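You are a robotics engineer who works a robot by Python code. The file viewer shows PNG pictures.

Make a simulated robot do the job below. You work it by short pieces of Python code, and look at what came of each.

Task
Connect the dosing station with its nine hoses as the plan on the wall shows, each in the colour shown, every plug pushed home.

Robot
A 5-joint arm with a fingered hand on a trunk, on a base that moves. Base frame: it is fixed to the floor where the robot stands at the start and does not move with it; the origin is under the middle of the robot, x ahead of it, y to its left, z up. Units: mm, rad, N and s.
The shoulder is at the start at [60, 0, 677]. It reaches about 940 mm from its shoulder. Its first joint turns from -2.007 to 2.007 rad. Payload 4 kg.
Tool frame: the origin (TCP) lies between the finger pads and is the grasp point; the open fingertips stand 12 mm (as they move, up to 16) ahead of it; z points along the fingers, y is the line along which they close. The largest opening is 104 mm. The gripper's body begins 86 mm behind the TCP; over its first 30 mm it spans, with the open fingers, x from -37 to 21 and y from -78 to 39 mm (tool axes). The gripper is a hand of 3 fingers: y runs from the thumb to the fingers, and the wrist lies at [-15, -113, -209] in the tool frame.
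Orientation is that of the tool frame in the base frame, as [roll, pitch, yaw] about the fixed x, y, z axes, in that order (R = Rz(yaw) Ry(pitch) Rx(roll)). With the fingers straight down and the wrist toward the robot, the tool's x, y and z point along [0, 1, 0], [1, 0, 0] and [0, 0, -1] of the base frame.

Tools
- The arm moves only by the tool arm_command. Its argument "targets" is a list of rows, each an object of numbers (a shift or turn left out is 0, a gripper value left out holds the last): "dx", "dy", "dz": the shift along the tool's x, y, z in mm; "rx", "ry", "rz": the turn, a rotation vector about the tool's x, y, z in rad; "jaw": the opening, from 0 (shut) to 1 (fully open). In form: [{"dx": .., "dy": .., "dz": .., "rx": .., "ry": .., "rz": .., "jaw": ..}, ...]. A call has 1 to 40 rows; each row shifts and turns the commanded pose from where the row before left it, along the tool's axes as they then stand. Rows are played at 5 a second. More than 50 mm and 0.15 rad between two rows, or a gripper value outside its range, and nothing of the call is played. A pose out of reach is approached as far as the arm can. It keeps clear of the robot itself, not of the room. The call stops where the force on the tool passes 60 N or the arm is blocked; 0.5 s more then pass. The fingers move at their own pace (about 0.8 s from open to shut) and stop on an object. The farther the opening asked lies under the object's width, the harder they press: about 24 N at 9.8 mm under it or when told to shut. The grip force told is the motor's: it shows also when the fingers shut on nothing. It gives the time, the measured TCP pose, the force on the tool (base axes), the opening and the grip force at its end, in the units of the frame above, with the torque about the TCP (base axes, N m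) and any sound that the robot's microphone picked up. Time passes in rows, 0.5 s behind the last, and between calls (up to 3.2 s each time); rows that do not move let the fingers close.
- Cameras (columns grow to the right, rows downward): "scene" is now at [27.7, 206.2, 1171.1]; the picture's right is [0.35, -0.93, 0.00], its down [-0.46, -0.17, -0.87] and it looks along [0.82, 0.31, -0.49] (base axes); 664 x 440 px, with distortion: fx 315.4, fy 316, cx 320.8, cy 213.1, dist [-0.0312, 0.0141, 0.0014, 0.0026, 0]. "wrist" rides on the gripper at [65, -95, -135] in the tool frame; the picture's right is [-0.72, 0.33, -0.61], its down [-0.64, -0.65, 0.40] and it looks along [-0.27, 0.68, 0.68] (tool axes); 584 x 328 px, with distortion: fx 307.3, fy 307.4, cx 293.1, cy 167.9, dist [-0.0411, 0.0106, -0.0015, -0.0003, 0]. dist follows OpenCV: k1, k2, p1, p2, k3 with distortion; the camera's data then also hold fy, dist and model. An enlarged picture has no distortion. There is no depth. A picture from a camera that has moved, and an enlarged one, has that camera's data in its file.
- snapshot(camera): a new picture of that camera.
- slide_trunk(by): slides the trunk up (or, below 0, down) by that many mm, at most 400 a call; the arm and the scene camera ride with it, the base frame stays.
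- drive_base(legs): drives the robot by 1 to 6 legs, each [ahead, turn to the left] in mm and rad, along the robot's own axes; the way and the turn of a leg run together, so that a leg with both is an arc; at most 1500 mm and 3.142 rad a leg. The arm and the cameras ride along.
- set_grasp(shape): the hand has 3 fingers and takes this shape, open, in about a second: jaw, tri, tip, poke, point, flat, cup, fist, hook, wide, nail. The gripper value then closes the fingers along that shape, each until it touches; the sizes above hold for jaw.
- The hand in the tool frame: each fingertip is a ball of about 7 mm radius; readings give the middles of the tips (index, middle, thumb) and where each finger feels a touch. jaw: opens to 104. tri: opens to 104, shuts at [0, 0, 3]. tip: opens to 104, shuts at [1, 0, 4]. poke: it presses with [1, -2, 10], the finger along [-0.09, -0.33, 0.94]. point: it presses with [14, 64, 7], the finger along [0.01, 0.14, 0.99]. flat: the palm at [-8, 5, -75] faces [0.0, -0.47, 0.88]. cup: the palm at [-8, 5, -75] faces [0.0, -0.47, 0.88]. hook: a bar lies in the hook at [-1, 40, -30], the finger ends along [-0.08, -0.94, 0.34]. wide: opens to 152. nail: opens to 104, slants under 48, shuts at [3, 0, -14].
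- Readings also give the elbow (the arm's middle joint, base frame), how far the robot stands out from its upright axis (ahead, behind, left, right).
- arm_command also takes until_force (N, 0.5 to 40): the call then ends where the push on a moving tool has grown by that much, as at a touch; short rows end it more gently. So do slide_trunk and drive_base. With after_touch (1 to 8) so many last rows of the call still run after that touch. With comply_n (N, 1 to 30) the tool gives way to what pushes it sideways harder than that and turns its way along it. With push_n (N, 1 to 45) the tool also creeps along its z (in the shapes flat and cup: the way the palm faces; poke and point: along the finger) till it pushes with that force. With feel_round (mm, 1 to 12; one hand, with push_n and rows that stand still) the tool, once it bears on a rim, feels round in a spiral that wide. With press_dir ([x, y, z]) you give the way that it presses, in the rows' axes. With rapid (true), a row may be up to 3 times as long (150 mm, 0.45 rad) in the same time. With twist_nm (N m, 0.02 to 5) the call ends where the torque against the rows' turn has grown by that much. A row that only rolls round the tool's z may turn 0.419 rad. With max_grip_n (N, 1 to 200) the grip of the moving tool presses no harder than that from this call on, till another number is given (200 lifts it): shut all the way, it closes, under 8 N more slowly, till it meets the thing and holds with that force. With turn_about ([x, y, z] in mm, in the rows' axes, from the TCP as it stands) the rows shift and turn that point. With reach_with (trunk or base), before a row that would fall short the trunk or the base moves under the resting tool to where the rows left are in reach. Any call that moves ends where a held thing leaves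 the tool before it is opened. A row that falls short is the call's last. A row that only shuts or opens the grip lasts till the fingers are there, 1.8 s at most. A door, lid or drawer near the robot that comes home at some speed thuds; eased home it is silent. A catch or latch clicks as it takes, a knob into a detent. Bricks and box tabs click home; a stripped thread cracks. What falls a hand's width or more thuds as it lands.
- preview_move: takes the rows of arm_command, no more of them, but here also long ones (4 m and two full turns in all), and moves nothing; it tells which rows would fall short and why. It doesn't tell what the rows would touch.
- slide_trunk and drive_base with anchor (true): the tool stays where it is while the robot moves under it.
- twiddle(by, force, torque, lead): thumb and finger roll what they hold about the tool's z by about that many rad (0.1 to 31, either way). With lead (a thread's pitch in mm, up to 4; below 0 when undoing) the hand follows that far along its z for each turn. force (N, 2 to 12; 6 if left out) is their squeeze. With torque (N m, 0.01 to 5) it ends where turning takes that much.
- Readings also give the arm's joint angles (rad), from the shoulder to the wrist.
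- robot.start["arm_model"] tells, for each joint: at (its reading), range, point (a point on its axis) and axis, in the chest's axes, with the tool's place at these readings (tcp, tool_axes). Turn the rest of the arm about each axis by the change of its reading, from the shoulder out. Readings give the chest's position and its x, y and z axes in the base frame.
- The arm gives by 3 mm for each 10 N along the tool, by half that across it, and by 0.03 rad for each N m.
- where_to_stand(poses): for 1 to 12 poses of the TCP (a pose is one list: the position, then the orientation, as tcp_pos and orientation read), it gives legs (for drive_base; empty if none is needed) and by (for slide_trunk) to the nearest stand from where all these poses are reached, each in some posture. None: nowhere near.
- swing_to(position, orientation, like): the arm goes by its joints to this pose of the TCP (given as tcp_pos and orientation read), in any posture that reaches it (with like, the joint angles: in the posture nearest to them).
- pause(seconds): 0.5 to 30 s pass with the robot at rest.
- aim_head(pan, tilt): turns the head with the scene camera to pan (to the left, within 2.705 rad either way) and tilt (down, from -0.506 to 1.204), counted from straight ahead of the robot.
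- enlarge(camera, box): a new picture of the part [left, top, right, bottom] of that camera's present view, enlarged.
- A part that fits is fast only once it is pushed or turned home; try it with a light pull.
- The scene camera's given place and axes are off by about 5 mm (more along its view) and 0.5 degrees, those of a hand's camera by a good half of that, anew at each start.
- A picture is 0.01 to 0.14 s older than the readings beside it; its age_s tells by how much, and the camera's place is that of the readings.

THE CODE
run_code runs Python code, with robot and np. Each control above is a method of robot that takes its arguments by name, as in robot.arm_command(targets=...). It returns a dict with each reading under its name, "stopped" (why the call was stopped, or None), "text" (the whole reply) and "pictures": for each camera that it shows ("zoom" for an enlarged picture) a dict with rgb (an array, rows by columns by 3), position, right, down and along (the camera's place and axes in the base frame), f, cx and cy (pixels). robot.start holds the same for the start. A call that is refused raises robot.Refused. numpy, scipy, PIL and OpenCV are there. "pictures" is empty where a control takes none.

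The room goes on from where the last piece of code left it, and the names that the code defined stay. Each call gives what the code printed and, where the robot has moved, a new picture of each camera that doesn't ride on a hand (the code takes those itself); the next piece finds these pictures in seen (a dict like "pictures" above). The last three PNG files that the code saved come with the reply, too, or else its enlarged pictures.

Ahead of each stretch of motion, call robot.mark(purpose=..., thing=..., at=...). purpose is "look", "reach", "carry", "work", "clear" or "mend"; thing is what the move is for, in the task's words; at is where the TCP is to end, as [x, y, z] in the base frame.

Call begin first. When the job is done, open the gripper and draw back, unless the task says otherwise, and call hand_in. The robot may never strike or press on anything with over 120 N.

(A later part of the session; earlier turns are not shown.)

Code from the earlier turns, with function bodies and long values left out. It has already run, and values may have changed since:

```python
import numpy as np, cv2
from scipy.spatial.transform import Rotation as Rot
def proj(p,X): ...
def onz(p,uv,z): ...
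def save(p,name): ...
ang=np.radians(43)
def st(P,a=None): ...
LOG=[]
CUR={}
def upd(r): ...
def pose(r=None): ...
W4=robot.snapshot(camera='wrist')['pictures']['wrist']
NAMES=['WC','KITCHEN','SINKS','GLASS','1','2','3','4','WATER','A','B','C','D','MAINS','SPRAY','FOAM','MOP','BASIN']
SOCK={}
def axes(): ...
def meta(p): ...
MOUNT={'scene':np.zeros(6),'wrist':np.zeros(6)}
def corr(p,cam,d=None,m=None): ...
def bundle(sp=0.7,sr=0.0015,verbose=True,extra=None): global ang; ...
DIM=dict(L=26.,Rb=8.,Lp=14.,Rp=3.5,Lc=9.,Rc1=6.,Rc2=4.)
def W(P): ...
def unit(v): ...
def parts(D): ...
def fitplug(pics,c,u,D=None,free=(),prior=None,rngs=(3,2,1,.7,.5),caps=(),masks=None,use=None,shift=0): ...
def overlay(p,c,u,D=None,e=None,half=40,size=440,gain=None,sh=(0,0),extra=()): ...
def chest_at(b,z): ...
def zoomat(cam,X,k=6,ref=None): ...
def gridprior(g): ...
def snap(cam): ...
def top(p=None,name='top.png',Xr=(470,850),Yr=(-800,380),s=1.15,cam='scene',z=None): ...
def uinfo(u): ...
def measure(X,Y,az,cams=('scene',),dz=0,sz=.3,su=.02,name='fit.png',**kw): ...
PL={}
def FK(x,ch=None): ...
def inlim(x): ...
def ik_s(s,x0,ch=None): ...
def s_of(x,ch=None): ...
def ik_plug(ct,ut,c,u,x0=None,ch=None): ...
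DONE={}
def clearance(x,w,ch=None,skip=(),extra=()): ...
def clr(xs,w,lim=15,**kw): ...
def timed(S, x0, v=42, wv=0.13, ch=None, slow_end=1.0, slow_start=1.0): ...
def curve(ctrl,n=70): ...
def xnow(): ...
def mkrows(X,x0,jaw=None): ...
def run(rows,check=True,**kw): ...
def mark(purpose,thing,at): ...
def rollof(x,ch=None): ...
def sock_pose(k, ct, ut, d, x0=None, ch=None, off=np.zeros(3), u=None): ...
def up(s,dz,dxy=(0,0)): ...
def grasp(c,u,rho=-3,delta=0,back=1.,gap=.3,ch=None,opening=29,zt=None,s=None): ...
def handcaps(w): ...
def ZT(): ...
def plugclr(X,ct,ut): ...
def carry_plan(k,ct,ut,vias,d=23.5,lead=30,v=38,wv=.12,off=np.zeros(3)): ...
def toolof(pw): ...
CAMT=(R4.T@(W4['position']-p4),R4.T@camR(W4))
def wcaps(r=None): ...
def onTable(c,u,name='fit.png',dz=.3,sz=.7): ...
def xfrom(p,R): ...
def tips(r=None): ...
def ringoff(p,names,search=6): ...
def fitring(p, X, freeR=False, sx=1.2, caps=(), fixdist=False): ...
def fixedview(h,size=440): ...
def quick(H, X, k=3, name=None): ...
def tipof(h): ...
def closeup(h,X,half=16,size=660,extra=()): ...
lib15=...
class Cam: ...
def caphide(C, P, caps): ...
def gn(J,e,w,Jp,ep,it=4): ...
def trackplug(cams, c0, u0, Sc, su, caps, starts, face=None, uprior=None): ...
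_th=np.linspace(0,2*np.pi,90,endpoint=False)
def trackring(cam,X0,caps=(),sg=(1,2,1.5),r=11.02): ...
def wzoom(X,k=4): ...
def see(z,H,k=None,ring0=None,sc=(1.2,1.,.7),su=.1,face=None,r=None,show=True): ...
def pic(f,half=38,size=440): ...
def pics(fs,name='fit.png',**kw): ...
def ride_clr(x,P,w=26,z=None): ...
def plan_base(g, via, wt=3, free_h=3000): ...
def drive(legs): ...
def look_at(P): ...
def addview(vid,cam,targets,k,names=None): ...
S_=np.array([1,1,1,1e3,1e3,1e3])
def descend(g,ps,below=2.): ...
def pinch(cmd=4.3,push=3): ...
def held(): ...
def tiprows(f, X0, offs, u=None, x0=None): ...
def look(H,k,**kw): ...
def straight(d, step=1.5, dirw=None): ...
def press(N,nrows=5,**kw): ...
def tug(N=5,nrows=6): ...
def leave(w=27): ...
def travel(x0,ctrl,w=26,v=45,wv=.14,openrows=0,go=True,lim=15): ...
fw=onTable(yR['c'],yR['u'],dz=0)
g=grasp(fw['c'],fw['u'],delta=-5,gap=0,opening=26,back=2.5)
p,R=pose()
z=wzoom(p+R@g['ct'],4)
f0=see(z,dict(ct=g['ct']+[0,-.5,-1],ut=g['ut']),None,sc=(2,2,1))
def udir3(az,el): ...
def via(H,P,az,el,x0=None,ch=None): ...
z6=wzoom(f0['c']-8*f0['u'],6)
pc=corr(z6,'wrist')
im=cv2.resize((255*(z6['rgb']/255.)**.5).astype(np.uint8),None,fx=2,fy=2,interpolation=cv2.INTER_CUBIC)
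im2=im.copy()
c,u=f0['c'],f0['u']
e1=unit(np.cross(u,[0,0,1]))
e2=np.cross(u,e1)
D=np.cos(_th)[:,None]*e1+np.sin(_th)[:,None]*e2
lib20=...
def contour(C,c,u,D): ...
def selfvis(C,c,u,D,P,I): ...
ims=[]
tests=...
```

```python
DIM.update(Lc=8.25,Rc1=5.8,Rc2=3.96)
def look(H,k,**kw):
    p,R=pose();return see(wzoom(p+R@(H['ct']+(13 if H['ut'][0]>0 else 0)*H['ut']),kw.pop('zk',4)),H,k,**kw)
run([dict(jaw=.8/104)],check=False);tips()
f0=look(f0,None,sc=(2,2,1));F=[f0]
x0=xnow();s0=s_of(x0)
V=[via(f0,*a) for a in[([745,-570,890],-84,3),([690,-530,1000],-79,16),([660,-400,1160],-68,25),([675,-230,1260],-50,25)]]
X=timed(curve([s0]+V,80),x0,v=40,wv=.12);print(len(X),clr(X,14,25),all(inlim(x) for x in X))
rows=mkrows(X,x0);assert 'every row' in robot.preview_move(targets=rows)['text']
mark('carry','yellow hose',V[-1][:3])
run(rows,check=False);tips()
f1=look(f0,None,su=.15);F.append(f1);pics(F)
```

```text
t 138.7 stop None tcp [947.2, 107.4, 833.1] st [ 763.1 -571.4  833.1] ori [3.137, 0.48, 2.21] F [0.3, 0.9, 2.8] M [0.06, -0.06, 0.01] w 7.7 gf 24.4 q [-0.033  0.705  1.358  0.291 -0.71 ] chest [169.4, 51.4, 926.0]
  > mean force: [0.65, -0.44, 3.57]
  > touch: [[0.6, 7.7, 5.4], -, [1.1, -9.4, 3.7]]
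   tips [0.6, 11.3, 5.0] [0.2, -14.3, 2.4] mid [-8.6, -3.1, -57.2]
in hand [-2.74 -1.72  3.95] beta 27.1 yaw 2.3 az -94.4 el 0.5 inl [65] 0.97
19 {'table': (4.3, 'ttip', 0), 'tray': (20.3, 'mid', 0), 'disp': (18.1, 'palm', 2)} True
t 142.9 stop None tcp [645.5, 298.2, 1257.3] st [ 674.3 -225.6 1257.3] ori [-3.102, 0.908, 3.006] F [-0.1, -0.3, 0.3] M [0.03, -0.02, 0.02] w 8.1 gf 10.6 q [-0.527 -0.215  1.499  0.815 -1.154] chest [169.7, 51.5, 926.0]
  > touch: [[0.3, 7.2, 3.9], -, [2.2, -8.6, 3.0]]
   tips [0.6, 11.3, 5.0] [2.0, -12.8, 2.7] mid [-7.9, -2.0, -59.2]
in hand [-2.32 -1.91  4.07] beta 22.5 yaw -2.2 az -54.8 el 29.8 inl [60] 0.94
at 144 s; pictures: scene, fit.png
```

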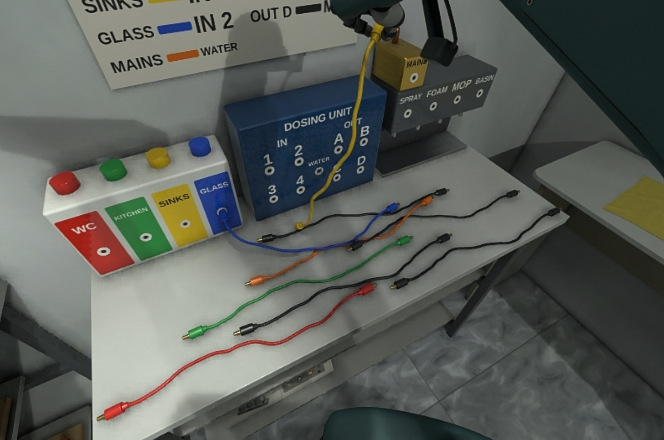

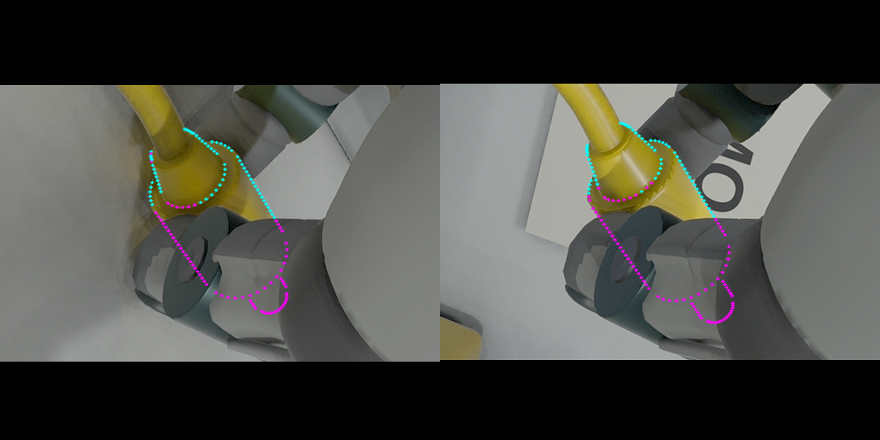

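```python
lib21='''
def camat(p,R):
    Rc=R@CAMT[1];return corr(dict(meta(W4),position=p+R@CAMT[0],right=Rc[:,0],down=Rc[:,1],along=Rc[:,2]),'wrist')
def ringvis(p,R,H,r=None):
    cam=camat(p,R);caps=wcaps(r or CUR,p,R);c=p+R@H['ct'];u=R@H['ut'];n,l,z=axes();D=(np.cos(_th)[:,None]*l+np.sin(_th)[:,None]*z)[::5]
    caps=caps+[(c-20*u,c+22*u,8.)]+[(p+R@a,p+R@b,r_) for nm,a,b,r_ in handcaps(14) if nm in('prox','m1','palm')];o={}
    for k in NAMES:
        if k in DONE or (SOCK[k]-cam['position'])@cam['along']<60: continue
        P=SOCK[k]+12*D;uv=proj(cam,P);v=(~caphide(cam['position'],P,caps))&(uv[:,0]>3)&(uv[:,0]<581)&(uv[:,1]>3)&(uv[:,1]<325)
        d=SOCK[k]-cam['position'];o[k]=(round(v.mean(),2),round(np.linalg.norm(d)),round(float(unit(d)@n),2))
    return {k:v for k,v in o.items() if v[0]>.3}
def aim(k,H,nb=None,su=.15,face=None,sc=(1.2,1.,.7)):
    if nb in(None,k): return look(H,k,su=su,face=face,sc=sc)
    p,R=pose();z1=wzoom(p+R@H['ct'],4);z2=wzoom(SOCK[nb],4)
    f=see(z1,H,None,su=su,face=face,sc=sc);p2,R2=toolof(z2);cam=Cam(corr(z2,'wrist'))
    rg=trackring(cam,SOCK[nb],wcaps(CUR,p2,R2),sg=(1.2,1.5,1.2));p1,R1=f['pose']
    X=p1+R1@(R2.T@(rg['X']+SOCK[k]-SOCK[nb]-p2));f['ring']=dict(X=X,n=rg['n'],of=rg['of'],pts=np.zeros((0,3)));f['err']=st(f['c']+25.2*f['u']-X);f['nb']=(cam.p,rg)
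    print('   ring',nb,st(rg['X']-SOCK[nb]).round(1),rg['n'],rg['of'],'tip-ring',f['err'].round(1));return f
def nbpic(f,size=440):
    p,rg=f['nb'];X=rg['X'];uc=proj(p,X);s=size/(50*p['f']/((X-p['position'])@p['along']));M=np.array([[s,0,size/2-s*uc[0]],[0,s,size/2-s*uc[1]]])
    im=(255*(cv2.warpAffine(np.asarray(p['rgb']),M,(size,size),flags=cv2.INTER_CUBIC)/255.)**.55).astype(np.uint8)
    for q in proj(p,rg['pts'])[::2] if len(rg['pts']) else []: cv2.circle(im,tuple(int(round(v*8)) for v in (q-uc)*s+size/2),7,(255,80,0),-1,cv2.LINE_AA,3)
    return im
def bestring(k,x,H):
    v=ringvis(*FK(x),H);print('visible',v)
    if k in v and v[k][0]>.6: return k
    c=[(np.linalg.norm(SOCK[j]-SOCK[k])+150*(1-v[j][0]),j) for j in v];return min(c)[1] if c else None
'''
exec(lib21)
H=f1;x0=xnow();s0=s_of(x0)
xs,e=sock_pose('4',H['ct'],H['ut'],21);xl,e=sock_pose('4',H['ct'],H['ut'],75,xs);xh,e=sock_pose('4',H['ct'],H['ut'],0,xs)
nb=bestring('4',xs,H);print(nb,rollof(xh),clr(xh,14,20))
V=[via(H,*a,x0=x0) for a in[([700,-170,1350],-45,30),([735,170,1350],-15,30),([740,185,1290],-15,30)]]
XA=timed(curve([s0]+V,60),x0,v=45,wv=.12)
V2=[via(H,*a,x0=x0) for a in[([730,40,1235],-15,25),([710,-110,1080],-15,12),([700,-160,930],-5,3)]]
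XB=timed(curve([V[-1]]+V2+[s_of(xl),s_of(xs)],70),XA[-1],v=45,wv=.12)
X=np.vstack([XA,XB]);print(len(XA),len(XB),clr(X,14,25),all(inlim(x) for x in X))
rows=mkrows(X,x0);assert len(rows)<=40 and 'every row' in robot.preview_move(targets=rows)['text']
mark('carry','yellow hose, plug to IN 4',FK(xs)[0])
run(rows,check=False);tips()
f2=aim('4',H,nb);F=[f2]
if held() and f2['frac']>.7 and f2['ring']['n']>40 and abs(f2['err'][0]+7.5)<4:
    mark('work','yellow plug into IN 4',FK(xh)[0])
    run(tiprows(f2,f2['ring']['X'],[-3.5,-1,2,5,8,10]),check=False,until_force=5);tips()
    f3=aim('4',f2,nb,face=SOCK['4']);F.append(f3)
save(np.hstack([pic(f,size=400) for f in F]+([nbpic(f2,400)] if 'nb' in f2 else [])),'fit.png')
```

```text
visible {'SINKS': (np.float64(0.39), 339, 0.43)}
SINKS 39.77112184070954 {'unit': (4.7, 'ttip', 0)}
15 18 {} True
t 151.6 stop None tcp [668.9, 416.2, 881.2] st [ 772.3 -155.8  881.2] ori [-2.418, 0.274, -2.103] F [0.5, -0.5, -0.5] M [-0.01, 0.02, -0.06] w 8.2 gf 10.5 q [-0.698  0.41   1.588  0.86  -1.841] chest [169.7, 51.6, 926.0]
  > touch: [[0.4, 7.2, 3.7], -, [0.9, -8.2, 3.3]]
   tips [0.6, 11.3, 5.0] [1.4, -13.9, 3.3] mid [-7.9, -2.0, -59.2]
in hand [-3.71 -1.71  3.96] beta 16.6 yaw 1.0 az 6.1 el 2.6 inl [59] 0.97
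   ring SINKS [-1.2  0.8  0.2] 42 90 tip-ring [-9.1  1.8  2.6]
t 154.4 stop stopped in row 5: the force on the tool changed by as much as was asked; the commanded pose now lies on the row's line, as far along as the tool got tcp [679.0, 426.8, 881.6] st [ 786.9 -155.   881.6] ori [-2.454, 0.24, -2.21] F [2.3, 1.1, 1.5] M [0.03, -0.01, -0.04] w 7.7 gf 17.8 q [-0.698  0.485  1.461  0.951 -1.738] chest [169.9, 51.6, 926.0]
  > touch: [[1.5, 7.5, 4.7], -, [2.0, -8.2, 3.2]]
   tips [1.8, 10.6, 4.8] [1.4, -13.9, 3.3] mid [-8.2, -2.3, -58.7]
in hand [-3.18 -1.97  3.75] beta 16.9 yaw 0.5 az -0.2 el 0.4 inl [60] 0.94
   ring SINKS [ 0.5 -0.5 -0.2] 52 90 tip-ring [5.5 1.2 0.2]
at 154 s; pictures: scene, fit.png
```

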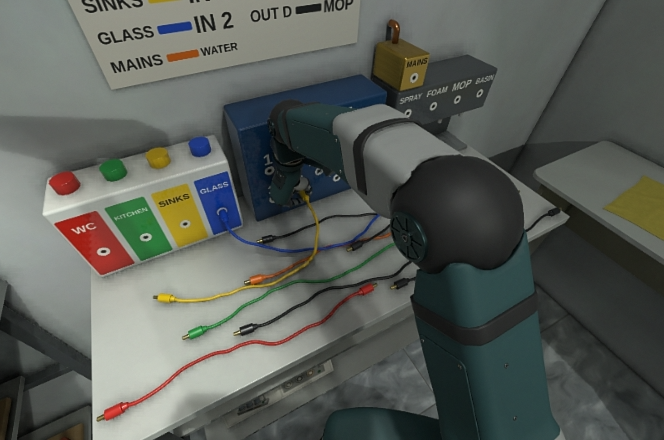

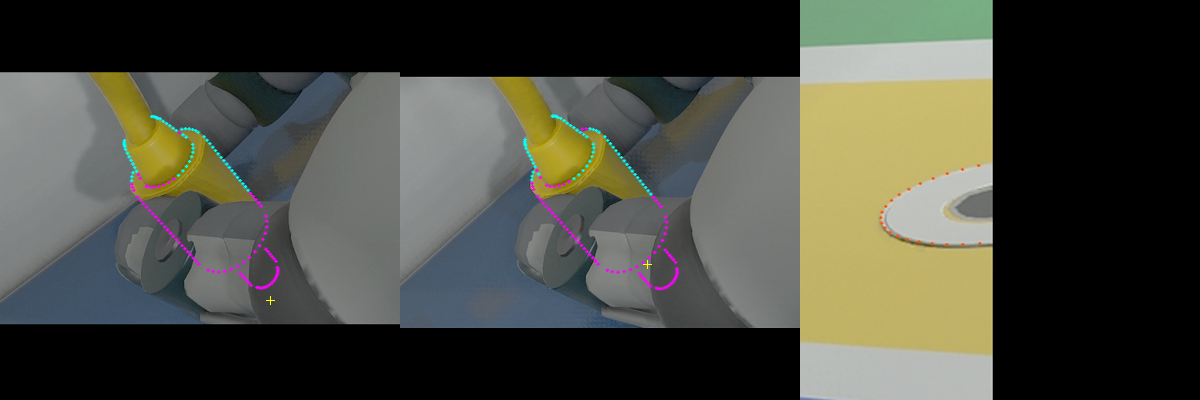

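```python
xh,e=sock_pose('4',f3['ct'],f3['ut'],-3,xnow());print(clr(xh,14,20,skip=('tip','ttip','dist','tdist')))
def snapped(r): return 'snap' in r['text'] or 'click' in r['text']
r=run(straight(16,2),check=False,until_force=28);tips();print(snapped(r))
f4=aim('4',f3,None,face=SOCK['4'],sc=(3,1,.7));pics([f3,f4])
```

```text
{'unit': (-6.5, 'wrist', 0)}
t 156.4 stop None tcp [684.0, 433.3, 881.4] st [ 795.  -153.7  881.4] ori [-2.455, 0.225, -2.213] F [-17.1, -11.6, -0.2] M [-0.12, 0.1, 0.01] w 7.5 gf 24.1 q [-0.7    0.527  1.396  0.99  -1.737] chest [167.7, 49.5, 925.9]
  > touch: [[1.0, 6.5, 3.5], -, [6.0, -9.4, 3.0]]
   tips [1.3, 10.8, 4.5] [5.6, -14.3, 2.4] mid [-8.4, -1.4, -59.5]
False
in hand [ 3.65 -2.61  1.71] beta 23.2 yaw 1.7 az -3.3 el -6.1 inl [58] 0.75 | ring [0. 0. 0.] 0/0 | tip-ring [ 6.4  1.  -1.5]
at 156 s; pictures: scene, fit.png
```

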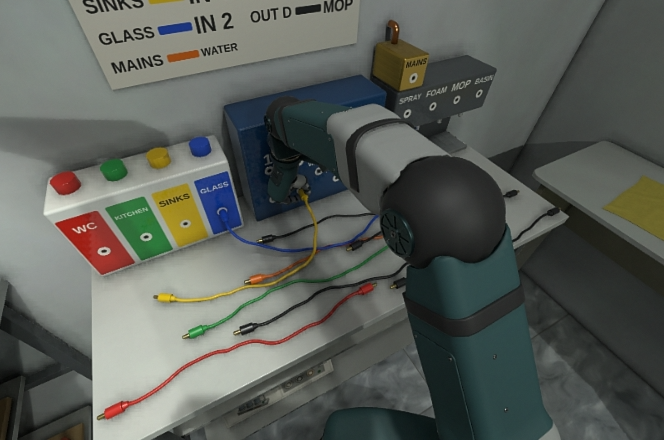

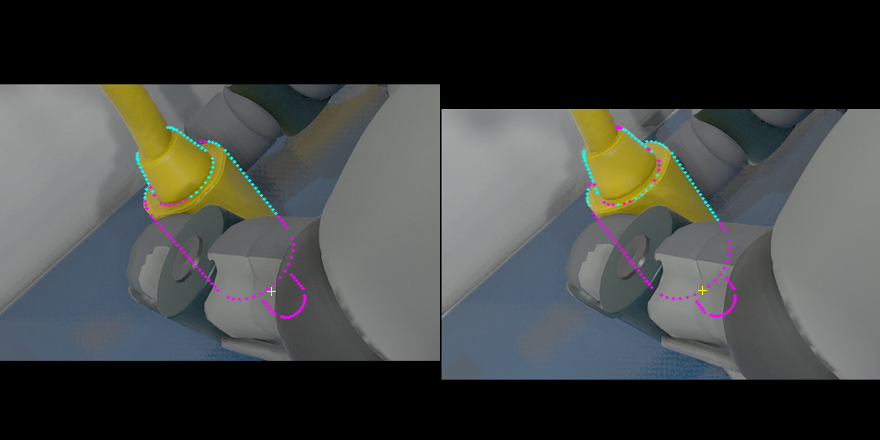

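```python
zs=corr(zoomat('scene',f4['c'],6),'scene');a=overlay(zs,f4['c'],f4['u'],half=45,size=660,extra=[SOCK['4']],gain=.5)
n=axes()[0];b=overlay(zs,SOCK['4']-n*(11.8+6.5),n,half=45,size=660,gain=.5)
save(np.hstack([a,b]),'a.png')
ww=snap('wrist');save(cv2.resize((255*(ww['rgb']/255.)**.5).astype(np.uint8),None,fx=2,fy=2,interpolation=cv2.INTER_CUBIC),'b.png')
x=xnow();print({k:v for k,v in clearance(x,14,skip=('tip','ttip','dist','tdist')).items() if k=='unit'},clearance(x,14,skip=('tip','ttip','dist','tdist','wrist'))['unit'],clearance(x,14)['unit'])
```

```text
{'unit': (np.float64(-4.096002576799947), np.str_('wrist'))} (np.float64(8.377122974497297), np.str_('m2')) (np.float64(-4.096002576799947), np.str_('wrist'))
at 156 s; pictures: a.png, b.png
```

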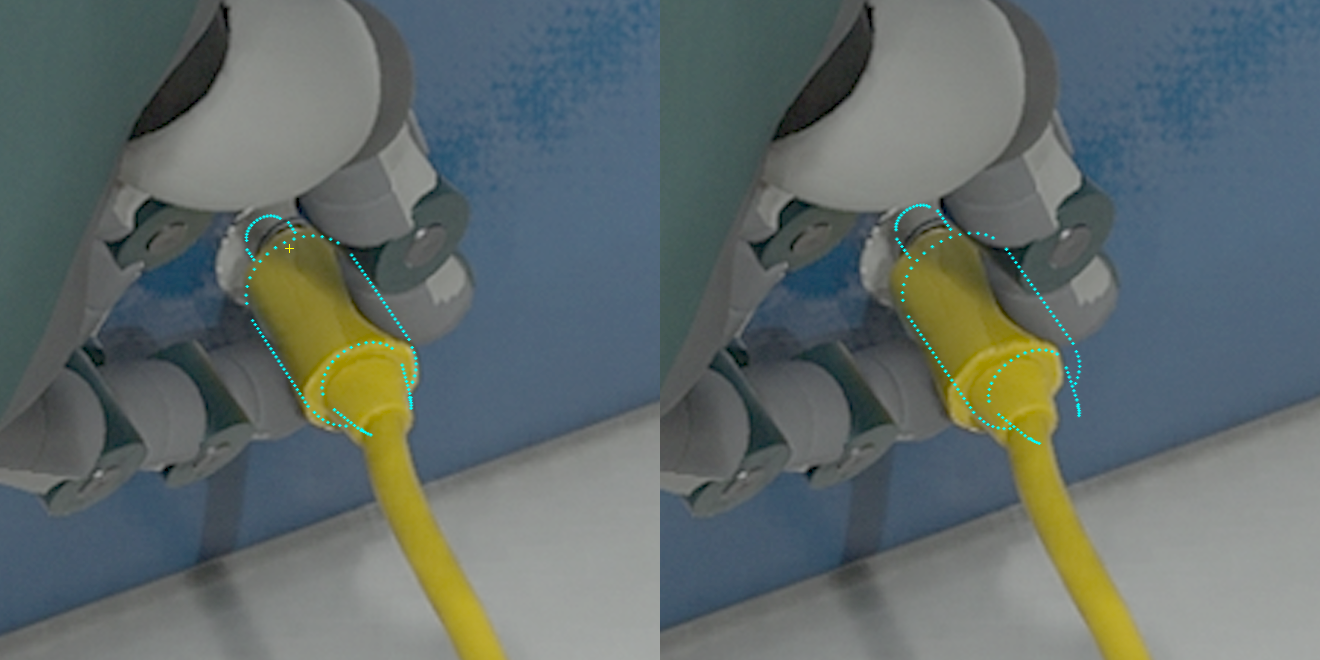

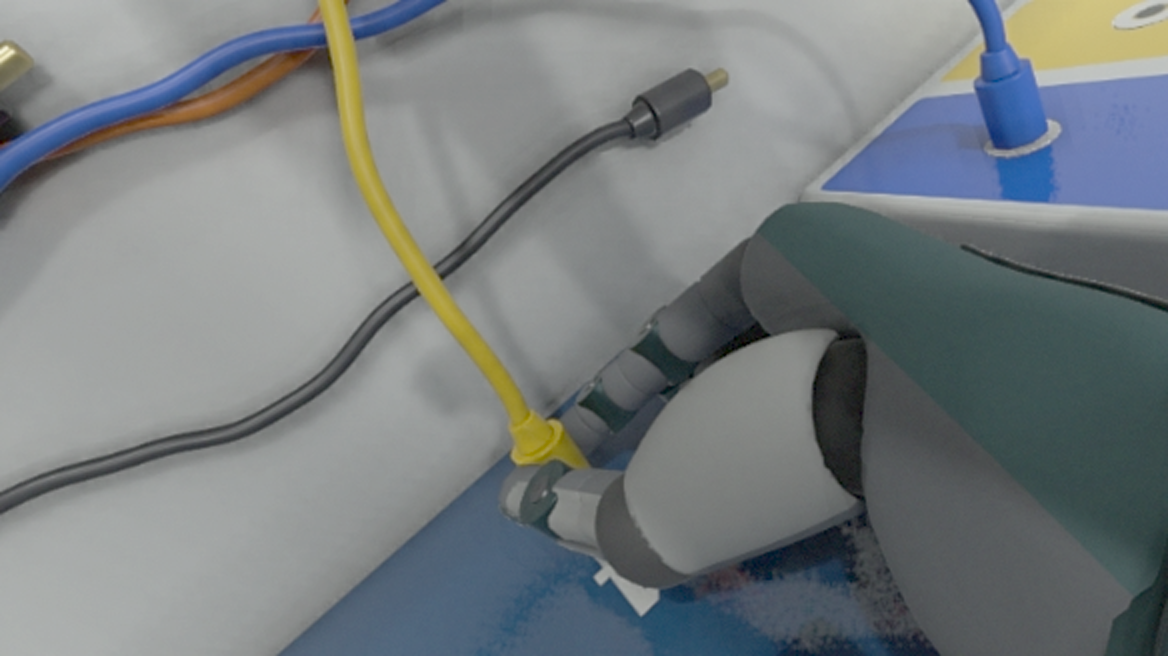

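```python
def regrip(k,gap,beta,back,off=np.zeros(3),s=-1,w=21):
    n=axes()[0];x0=xnow();p,R=FK(x0);fn=-float(np.array(CUR['force'])@n)
    rows=straight(-max(1,.33*fn),3.5)
    b=np.radians(beta);ut=np.array([s*np.cos(b),0,np.sin(b)]);ct=np.array([.3,-1.2,3.3])+back*ut
    x1,e=ik_plug(np.zeros(3),R.T@n,p-n*max(1,.33*fn),n,x0)
    xs,e=sock_pose(k,ct,ut,gap,x1,off=off);X=timed(curve([s_of(x1),s_of(xs)],15),x1,v=8,wv=.09)
    rows+=[dict(jaw=w/104)]+mkrows(X,x1);xh,e=sock_pose(k,ct,ut,-6,xs);print(st(FK(xs)[0]),xs,clr(X,w,12),'home',clr(xh,14,12))
    return rows,dict(ct=ct,ut=ut)
rows,H=regrip('4',6.8,33,3.5,off=W([0,1.5,0]))
mark('mend','yellow plug into IN 4',pose()[0])
run(rows);tips()
f5=aim('4',H,None,face=SOCK['4'],sc=(2,2,2))
zs=corr(zoomat('scene',f5['c'],6),'scene');save(np.hstack([pic(f5,size=660),overlay(zs,f5['c'],f5['u'],half=45,size=660,extra=[SOCK['4']],gain=.5)]),'a.png')
```

```text
[ 788.673 -155.491  882.31 ] [-0.698  0.365  1.701  0.627 -1.943] {'unit': (5.2, 'wrist', 0)} home {'unit': (-0.1, 'ttip', 0)}
t 159.5 stop None tcp [687.3, 433.0, 882.3] st [ 797.2 -156.1  882.3] ori [-2.319, 0.428, -1.981] F [0.0, -0.2, 1.0] M [0.03, 0.01, 0.03] w 22.7 gf 0.1 q [-0.696  0.374  1.686  0.62  -1.937] chest [170.4, 50.2, 926.4]
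   tips [0.2, 18.0, 3.5] [-0.1, -19.7, 3.2] mid [-9.0, -4.4, -48.6]
in hand [ 1.7  -1.41  0.13] beta 31.3 yaw -5.8 az -3.7 el 6.0 inl [57] 0.67 | ring [0. 0. 0.] 0/0 | tip-ring [ 9.3 -1.4  5.4]
at 159 s; pictures: scene, a.png
```

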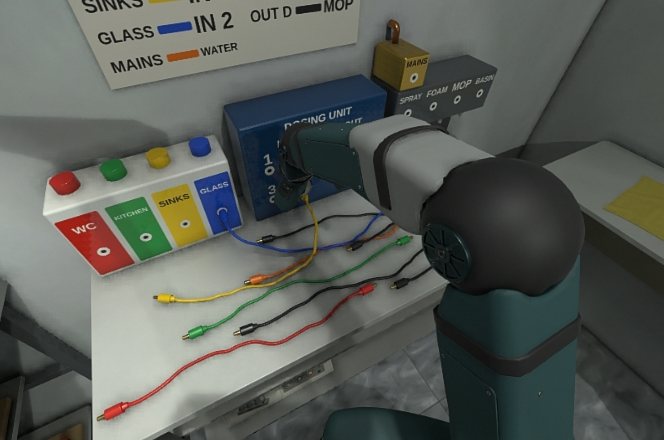

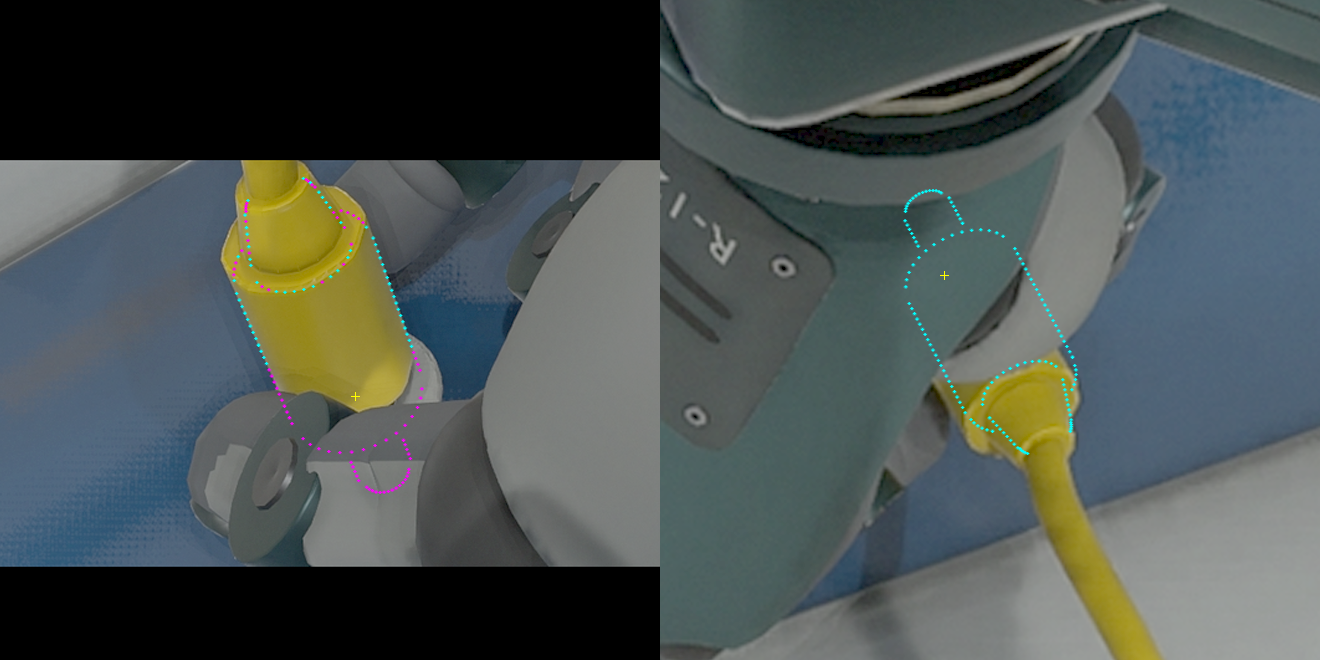

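```python
H2=dict(ct=H['ct']-8.5*H['ut'],ut=H['ut'])
f5=aim('4',H2,None,face=SOCK['4'],sc=(2,2,2));pics([f5],size=660)
print('plug centre',st(f5['c']-SOCK['4']),'along pinch',(f5['ct']-[.3,-1,3.3])@f5['ut'])
```

```text
in hand [ 5.28 -1.14 -2.22] beta 34.7 yaw -0.7 az -2.0 el 0.0 inl [96] 0.97 | ring [ 0.  -0.3  0. ] 1/1 | tip-ring [ 5.2 -0.1  2.6]
plug centre [-19.989   0.487   2.59 ] along pinch -7.233395995358252
at 159 s; pictures: fit.png
```

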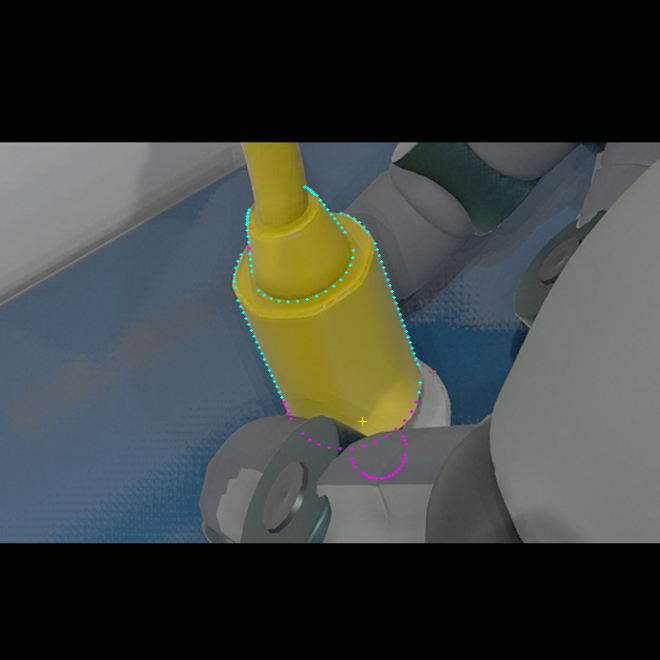

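```python
run(straight(-10,3.5)+[dict(jaw=1.5/104)],check=False);tips()
f6=aim('4',dict(ct=f5['ct']+10*f5['ut'],ut=f5['ut']),None,face=SOCK['4'],sc=(2,2,2))
mark('work','yellow plug into IN 4',SOCK['4']-12*n)
r=press(27,8);print(snapped(r))
f7=aim('4',dict(ct=f6['ct']-4*f6['ut'],ut=f6['ut']),None,face=SOCK['4'],sc=(3,2,2));pics([f6,f7],size=660)
```

```text
t 161.6 stop None tcp [680.6, 425.2, 882.0] st [ 787.  -157.2  882. ] ori [-2.318, 0.43, -1.981] F [1.6, 0.4, 1.5] M [0.03, 0.02, -0.04] w 12.7 gf 24.1 q [-0.696  0.349  1.726  0.604 -1.937] chest [170.4, 50.2, 926.4]
  > touch: [[2.0, 8.9, 4.0], -, [0.0, -8.4, 2.2]]
   tips [2.6, 11.3, 4.1] [0.1, -12.6, 1.9] mid [-9.2, -4.3, -53.5]
in hand [-2.73 -2.69  1.79] beta 33.2 yaw 0.3 az -0.3 el 0.6 inl [61] 0.98 | ring [0. 0. 0.] 0/0 | tip-ring [ 4.7 -0.2  3.9]
t 163.4 stop None tcp [686.7, 431.9, 881.6] st [ 796.  -156.5  881.6] ori [-2.323, 0.417, -1.983] F [-16.3, -13.8, -0.5] M [-0.09, 0.08, 0.05] w 12.9 gf 24.0 q [-0.696  0.386  1.67   0.637 -1.937] chest [169.3, 48.7, 925.3]
  > mean force: [-11.58, -9.73, -0.02]
  > touch: [[0.4, 9.6, 3.7], -, [3.3, -8.0, 2.1]]
  > heard: snap
   tips [0.6, 13.6, 4.1] [3.5, -12.3, 1.9] mid [-8.4, -2.8, -57.7]
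    ['heard: snap']
True
in hand [ 1.41 -2.77 -0.29] beta 32.6 yaw -1.2 az -1.1 el 1.3 inl [69] 0.93 | ring [0. 0. 0.] 0/0 | tip-ring [ 9.1 -0.4  4.9]
at 163 s; pictures: scene, fit.png
```

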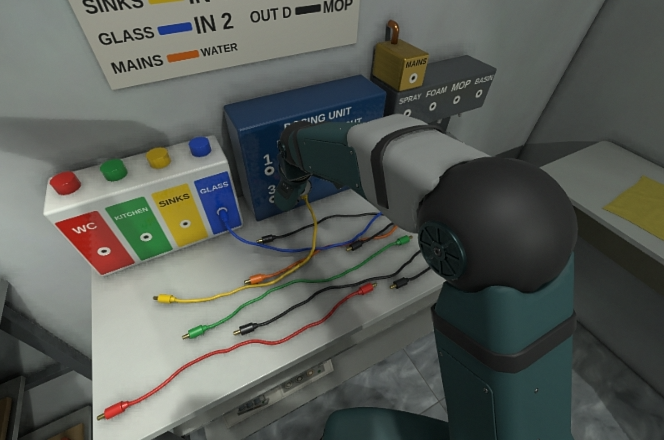

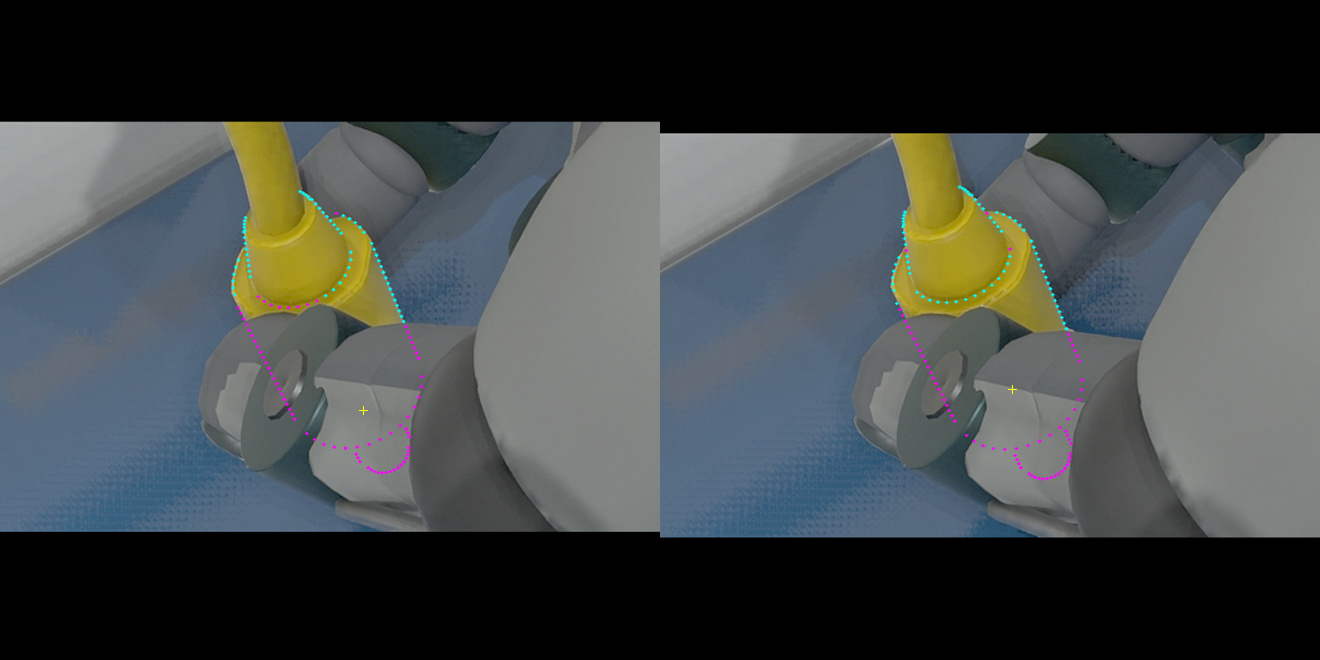

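```python
r=tug(4,6)
mark('clear','yellow plug in IN 4',pose()[0]);run([dict(jaw=26/104)],check=False)
z=wzoom(SOCK['4']-14*n,4);pc=corr(z,'wrist');a=overlay(pc,SOCK['4']-12.3*n,n,half=36,size=500,gain=.55)
top(Xr=(540,850),Yr=(-300,300),s=2.2)
s=st(onz(corr(snap('scene'),'scene'),(163,298),ZT()+8.4));print(s)
yL=measure(s[0],s[1],72,name=None,dz=0)
save(np.hstack([a,cv2.resize(yL['im'],(500,500))]),'a.png')
```

```text
t 164.9 stop None tcp [685.5, 429.8, 883.3] st [ 793.7 -157.2  883.3] ori [-2.316, 0.434, -1.98] F [4.3, 4.6, 2.6] M [0.03, -0.04, 0.02] w 12.6 gf 24.0 q [-0.695  0.36   1.707  0.604 -1.939] chest [170.2, 50.3, 925.7]
  > mean force: [0.47, 0.09, 1.14]
  > touch: [[1.4, 9.7, 3.6], -, [1.9, -7.0, 2.0]]
   tips [2.1, 12.7, 4.2] [2.3, -12.1, 2.2] mid [-8.4, -2.8, -57.7]
    pull 6.3
t 166.6 stop None tcp [685.8, 428.1, 883.0] st [ 792.7 -158.7  883. ] ori [-2.316, 0.434, -1.98] F [-0.1, 0.0, 0.2] M [0.01, 0.01, 0.01] w 25.3 gf 0.0 q [-0.695  0.361  1.707  0.606 -1.939] chest [169.9, 50.0, 925.7]
  > mean force: [0.17, 0.39, 0.18]
[700.564 193.964 829.838]
plug [694.8 192.9 829.8] az 59.8 el -0.4 [91] [[0.0, 0.0]]
at 167 s; pictures: scene, top.png, a.png
```

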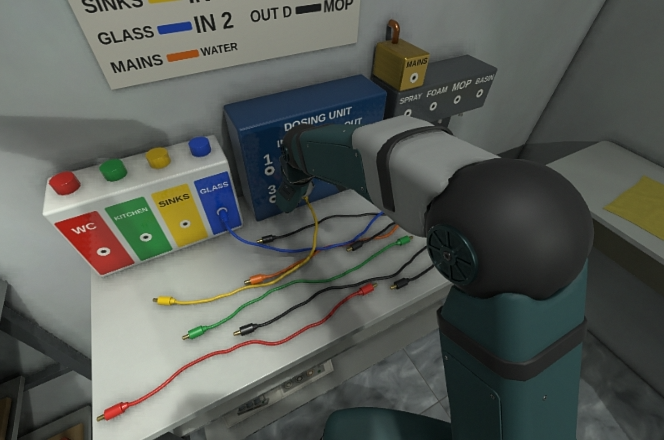

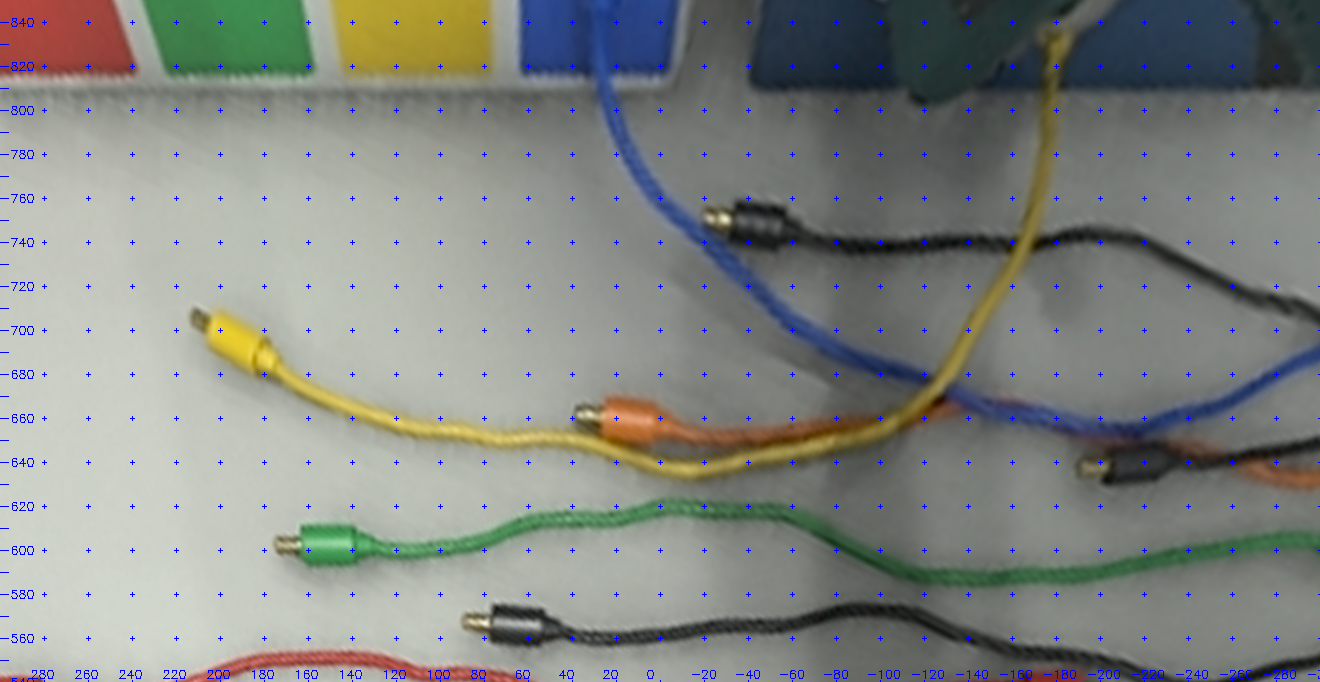

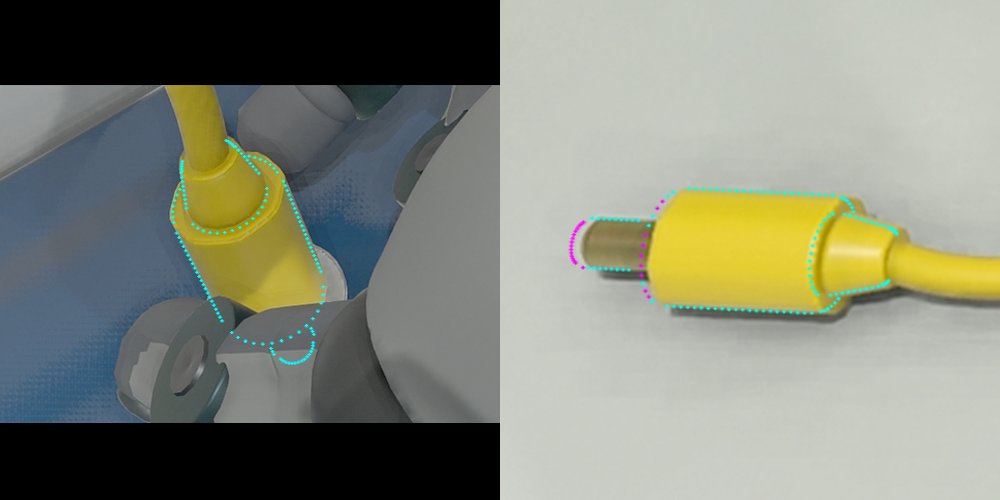

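```python
DONE['4']='yellow'
legs,P=plan_base([204,48,np.radians(-38)],np.radians(-90))
ch2=chest_at(P[-1],925.1)
g=grasp(yL['c'],yL['u'],delta=6,gap=0,opening=26,back=2.5,ch=ch2);print(g,clr(g['x'],26,25,ch=ch2))
xs,e=sock_pose('SINKS',g['ct'],g['ut'],-4,ch=ch2);print(xs,rollof(xs,ch2).round(),clr(xs,14,25,ch=ch2))
st_=up(s_of(g['x'],ch2),160,(-20,-60));st_[3]+=.2;xt=ik_s(st_,g['x'],ch2);print(xt,ride_clr(xt,P),st(FK(xt)[0]))
x0,s0,s1=leave();s3=s_of(xt);s2=up(s1,50,(-60,10));s2[3:]=s0[3:]+.2*(s3-s0)[3:]
mark('clear','yellow plug in IN 4',s3[:3])
travel(x0,[s0,s1,s2,s3])
mark('reach','yellow hose, free plug',FK(xt,ch2)[0])
drive(legs)
upd(robot.aim_head(**look_at(W([700,-40,860]))))
```

```text
legs [[0.0, -0.87], [-165.06, 0.0], [0.0, 0.9]] end [157.  85.] -38.0 X 157.0 158.0
{'x': array([-0.872,  0.16 ,  2.312, -0.171,  0.831]), 's': np.float64(1.0), 'ut': array([ 0.83 , -0.   ,  0.557]), 'ct': array([ 1.869, -0.   ,  5.485]), 'beta': np.float64(33.9), 'h': [0.9, 0.8], 'ok': True} {'table': (-0.2, 'ttip', 0)}
[-0.721  0.312  1.768  0.599  2.019] 44.0 {'bottles': (1.5, 'ttip', 0), 'plug GLASS': (9.6, 'prox', 0)}
[-0.757 -0.122  2.016  0.606  0.831] {} [675.366 -53.837 993.842]
rows 24 lim True {'unit': (11.4, 'ttip', 0), 'plug 4': (3.2, 'ttip', 0)}
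t 171.9 stop None tcp [526.5, 422.9, 992.5] st [673.2 -53.2 992.5] ori [-2.962, -0.459, 1.668] F [-0.2, -0.8, -0.9] M [0.01, 0.02, 0.01] w 25.1 gf 0.1 q [-0.759 -0.126  2.021  0.606  0.833] chest [169.9, 49.9, 925.7]
t 177.8 stop None tcp [401.8, 553.9, 992.6] st [672.3 127.6 992.6] ori [-2.962, -0.457, 1.697] F [-0.1, -0.5, 0.4] M [0.01, -0.02, 0.0] w 24.7 gf 0.1 q [-0.757 -0.124  2.019  0.606  0.831] chest [54.8, 170.2, 924.9]
base [157.  86.] -38.3 J1 [204.  49.]
at 179 s; pictures: scene
```

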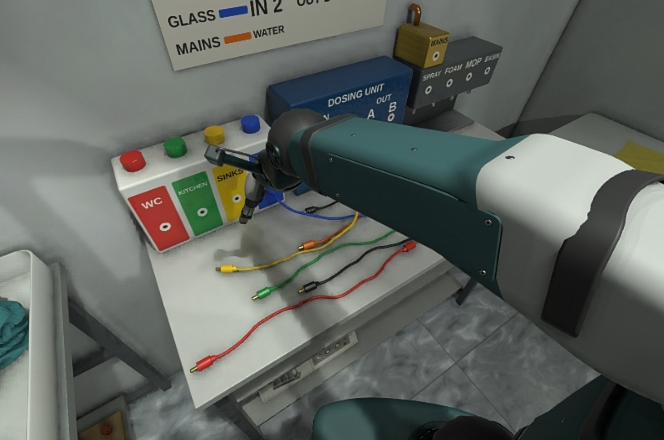

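```python
lib15=lib15.replace("J=np.c_[g,s*(g@b1)-(rp@b1)*(g@u),s*(g@b2)-(rp@b2)*(g@u)]","J=np.c_[g,s*(g@b1)-(rp@b1)*(g@u),s*(g@b2)-(rp@b2)*(g@u),np.full(len(g),ppm),((P-c)*g).sum(1)]")\
 .replace("Jp=np.zeros((5,5));Jp[:3,:3]=Sc;Jp[3,3]=Jp[4,4]=1/su","Jp=np.zeros((7,7));Jp[:3,:3]=Sc;Jp[3,3]=Jp[4,4]=1/su;Jp[5,5]=1/.12;Jp[6,6]=1/.012")\
 .replace("(uprior-u)@b2/su])","(uprior-u)@b2/su,0,0])").replace("good=ok&(np.abs(off)<max(1,.25*ppm))","good=ok&(np.abs(off)<max(1.2,.33*ppm))")
exec(lib15)
lib22='''
def find(X,Y,az,cam='scene',dz=0.,sz=.3,el=-2.,su=.05,name='fit.png',wide=True,c=None,u=None):
    c=W([X,Y,ZT()+8.4+dz]) if c is None else c;u=udir3(az,el) if u is None else u
    z=zoomat(cam,c,6) if cam=='scene' else wzoom(c+5*u,3);C=Cam(corr(z,cam));caps=[];ps=None
    if cam=='wrist': ps=toolof(z);caps=wcaps(CUR,*ps)
    l=unit(np.cross([0,0,1],u));Sc=np.diag([1/8,1/8,1/sz]);st_=[]
    for a in((0,10,-10,20,-20) if wide else (0,6,-6)):
        for da,dl in([(0,0),(3,0),(-3,0),(0,3),(0,-3)]+([(6,0),(-6,0),(0,6),(0,-6),(4,4),(4,-4),(-4,4),(-4,-4)] if wide else [])): st_.append((c+da*u+dl*l,Rot.from_euler('z',a,degrees=True).apply(u)))
    f=trackplug([C],c,u,Sc,.3,caps,st_)
    u2=unit(np.r_[unit(f['u'][:2])*np.sqrt(1-u[2]**2),u[2]]);f=trackplug([C],np.r_[f['c'][:2],c[2]],u2,Sc,su,caps,[(f['c'],f['u'])]);f['pose']=ps
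    print('plug',st(f['c']).round(1),uinfo(f['u']),f['inl'],round(f['frac'],2),'shift',st(f['c']-c).round(1))
    f['im']=overlay(C.p,f['c'],f['u'],DIM,f['E'][0],half=45,size=440)
    if name: save(f['im'],name)
    return f
def check(f,**kw): return find(0,0,0,'wrist',wide=False,c=f['c'],u=f['u'],**kw)
def plan(f,k,delta=0,back=2.5,ch=None,**kw):
    g=grasp(f['c'],f['u'],delta=delta,gap=0,opening=26,back=back,ch=ch,**kw);xs,e=sock_pose(k,g['ct'],g['ut'],-4,ch=ch)
    print('grasp',g['x'],'s',g['s'],'beta',g['beta'],g['ok'],clr(g['x'],26,20,ch=ch),'| home',xs,inlim(xs) and e<.1,'roll',rollof(xs,ch).round(),clr(xs,14,20,ch=ch));g['kw']=dict(delta=delta,back=back,**kw);return g
def grip(fw,g0,thing):
    y=FK(g0['x'])[1][:,1];g=grasp(fw['c']-.5*unit([y[0],y[1],0]),fw['u'],gap=0,opening=26,**g0['kw'])
    mark('reach',thing,FK(g['x'])[0]);descend(g,fw['pose']);pinch(.8)
    return look(dict(ct=g['ct']+[0,-.5,-.5],ut=g['ut']),None,sc=(2,1.5,.6))
def bring(k,H,x0,X,thing,nb='auto',su=.15):
    F=[];nb=bestring(k,X[-1],H) if nb=='auto' else nb;rows=mkrows(X,x0)
    assert len(rows)<=40 and all(inlim(x) for x in X) and 'every row' in robot.preview_move(targets=rows)['text']
    mark('carry',thing,FK(X[-1])[0]);r=run(rows,check=False);tips()
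    f=aim(k,H,nb,su=su,sc=(1.2,1,.5));F.append(f)
    if r['stopped'] or not held() or f['frac']<.65 or (nb and f['ring']['n']<30) or abs(f['err'][0]+7.5)>4.5 or np.hypot(*f['err'][1:])>9: print('NOT INSERTING');return F
    return F+slidein(k,f,thing,nb)
def slidein(k,f,thing,nb):
    mark('work',thing,SOCK[k]-14*axes()[0])
    run(tiprows(f,f['ring']['X'],[-3.5,-1,2,5,8,10]),check=False,until_force=5);tips()
    return [aim(k,f,nb,face=SOCK[k],sc=(1.2,1,.5))]
def home(k,thing,N=27,nrows=8):
    mark('work',thing,SOCK[k]-12*axes()[0]);r=press(N,nrows);ok=snapped(r)
    if not ok and held(): r=press(N+2,4);ok=snapped(r)
    if not ok: print('NO SNAP');return False
    tug(4,6);mark('clear',thing,pose()[0]);run([dict(jaw=26/104)],check=False);DONE[k]=thing;return True
def homepic(k,size=440):
    n=axes()[0];z=wzoom(SOCK[k]-10*n,4);return overlay(corr(z,'wrist'),SOCK[k]-12.3*n,n,half=36,size=size,gain=.55)
def show(ims,name='fit.png',per=3):
    ims=[cv2.resize(i,(440,440)) for i in ims]
    if len(ims)>per: ims+=[np.zeros((440,440,3),np.uint8)]*(-len(ims)%per)
    save(np.vstack([np.hstack(ims[i:i+per]) for i in range(0,len(ims),per)]),name)
'''
exec(lib22)
addview('s10','scene',[SOCK['KITCHEN'],SOCK['FOAM']],4);addview('w10','wrist',[SOCK['KITCHEN'],SOCK['WC']],3)
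VD=bundle(verbose=False,extra=gridprior);print(MOUNT['wrist']*S_,MOUNT['scene']*S_,st(SOCK['WATER']),np.degrees(ang))
fs=find(694,191,60,name=None)
g=plan(fs,'SINKS',6);sg=s_of(g['x']);x0=xnow()
travel(x0,[s_of(x0),up(sg,70),up(sg,14)],v=38)
fw=check(fs,name=None);show([fs['im'],fw['im']])
```

```text
s10 ['WC', 'KITCHEN', 'SINKS', 'B', 'MAINS', 'SPRAY', 'FOAM', 'MOP', 'BASIN']
w10 ['KITCHEN', 'SINKS', 'WC']
[-0.712 -2.903 -0.431 -2.163 -1.646 -2.74 ] [ 0.062  2.197 -6.961  4.14  -0.497 -5.721] [ 812.573 -209.703  920.776] 43.287296608302896
plug [694.  192.  829.7] az 58.2 el -2.7 [136] 1.0 shift [-0.  1.  0.]
grasp [-0.872  0.158  2.331 -0.208  0.865] s 1.0 beta 38.0 True {'table': (-0.2, 'ttip', 0)} | home [-0.727  0.292  1.822  0.513  2.078] True roll 46.0 {'bottles': (1.5, 'ttip', 0), 'plug GLASS': (10.5, 'prox', 0)}
rows 9 lim True {'table': (13.8, 'ttip', 8)}
t 181.0 stop None tcp [373.5, 612.2, 846.4] st [691.6 189.5 846.4] ori [-3.141, -0.612, 1.88] F [-0.1, 0.3, -0.3] M [0.0, -0.02, -0.03] w 24.7 gf 0.0 q [-0.873  0.126  2.318 -0.162  0.864] chest [54.7, 170.4, 924.9]
plug [693.5 191.8 829.7] az 58.6 el -2.1 [76] 1.0 shift [-0.5 -0.2  0. ]
at 181 s; pictures: scene, fit.png
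```

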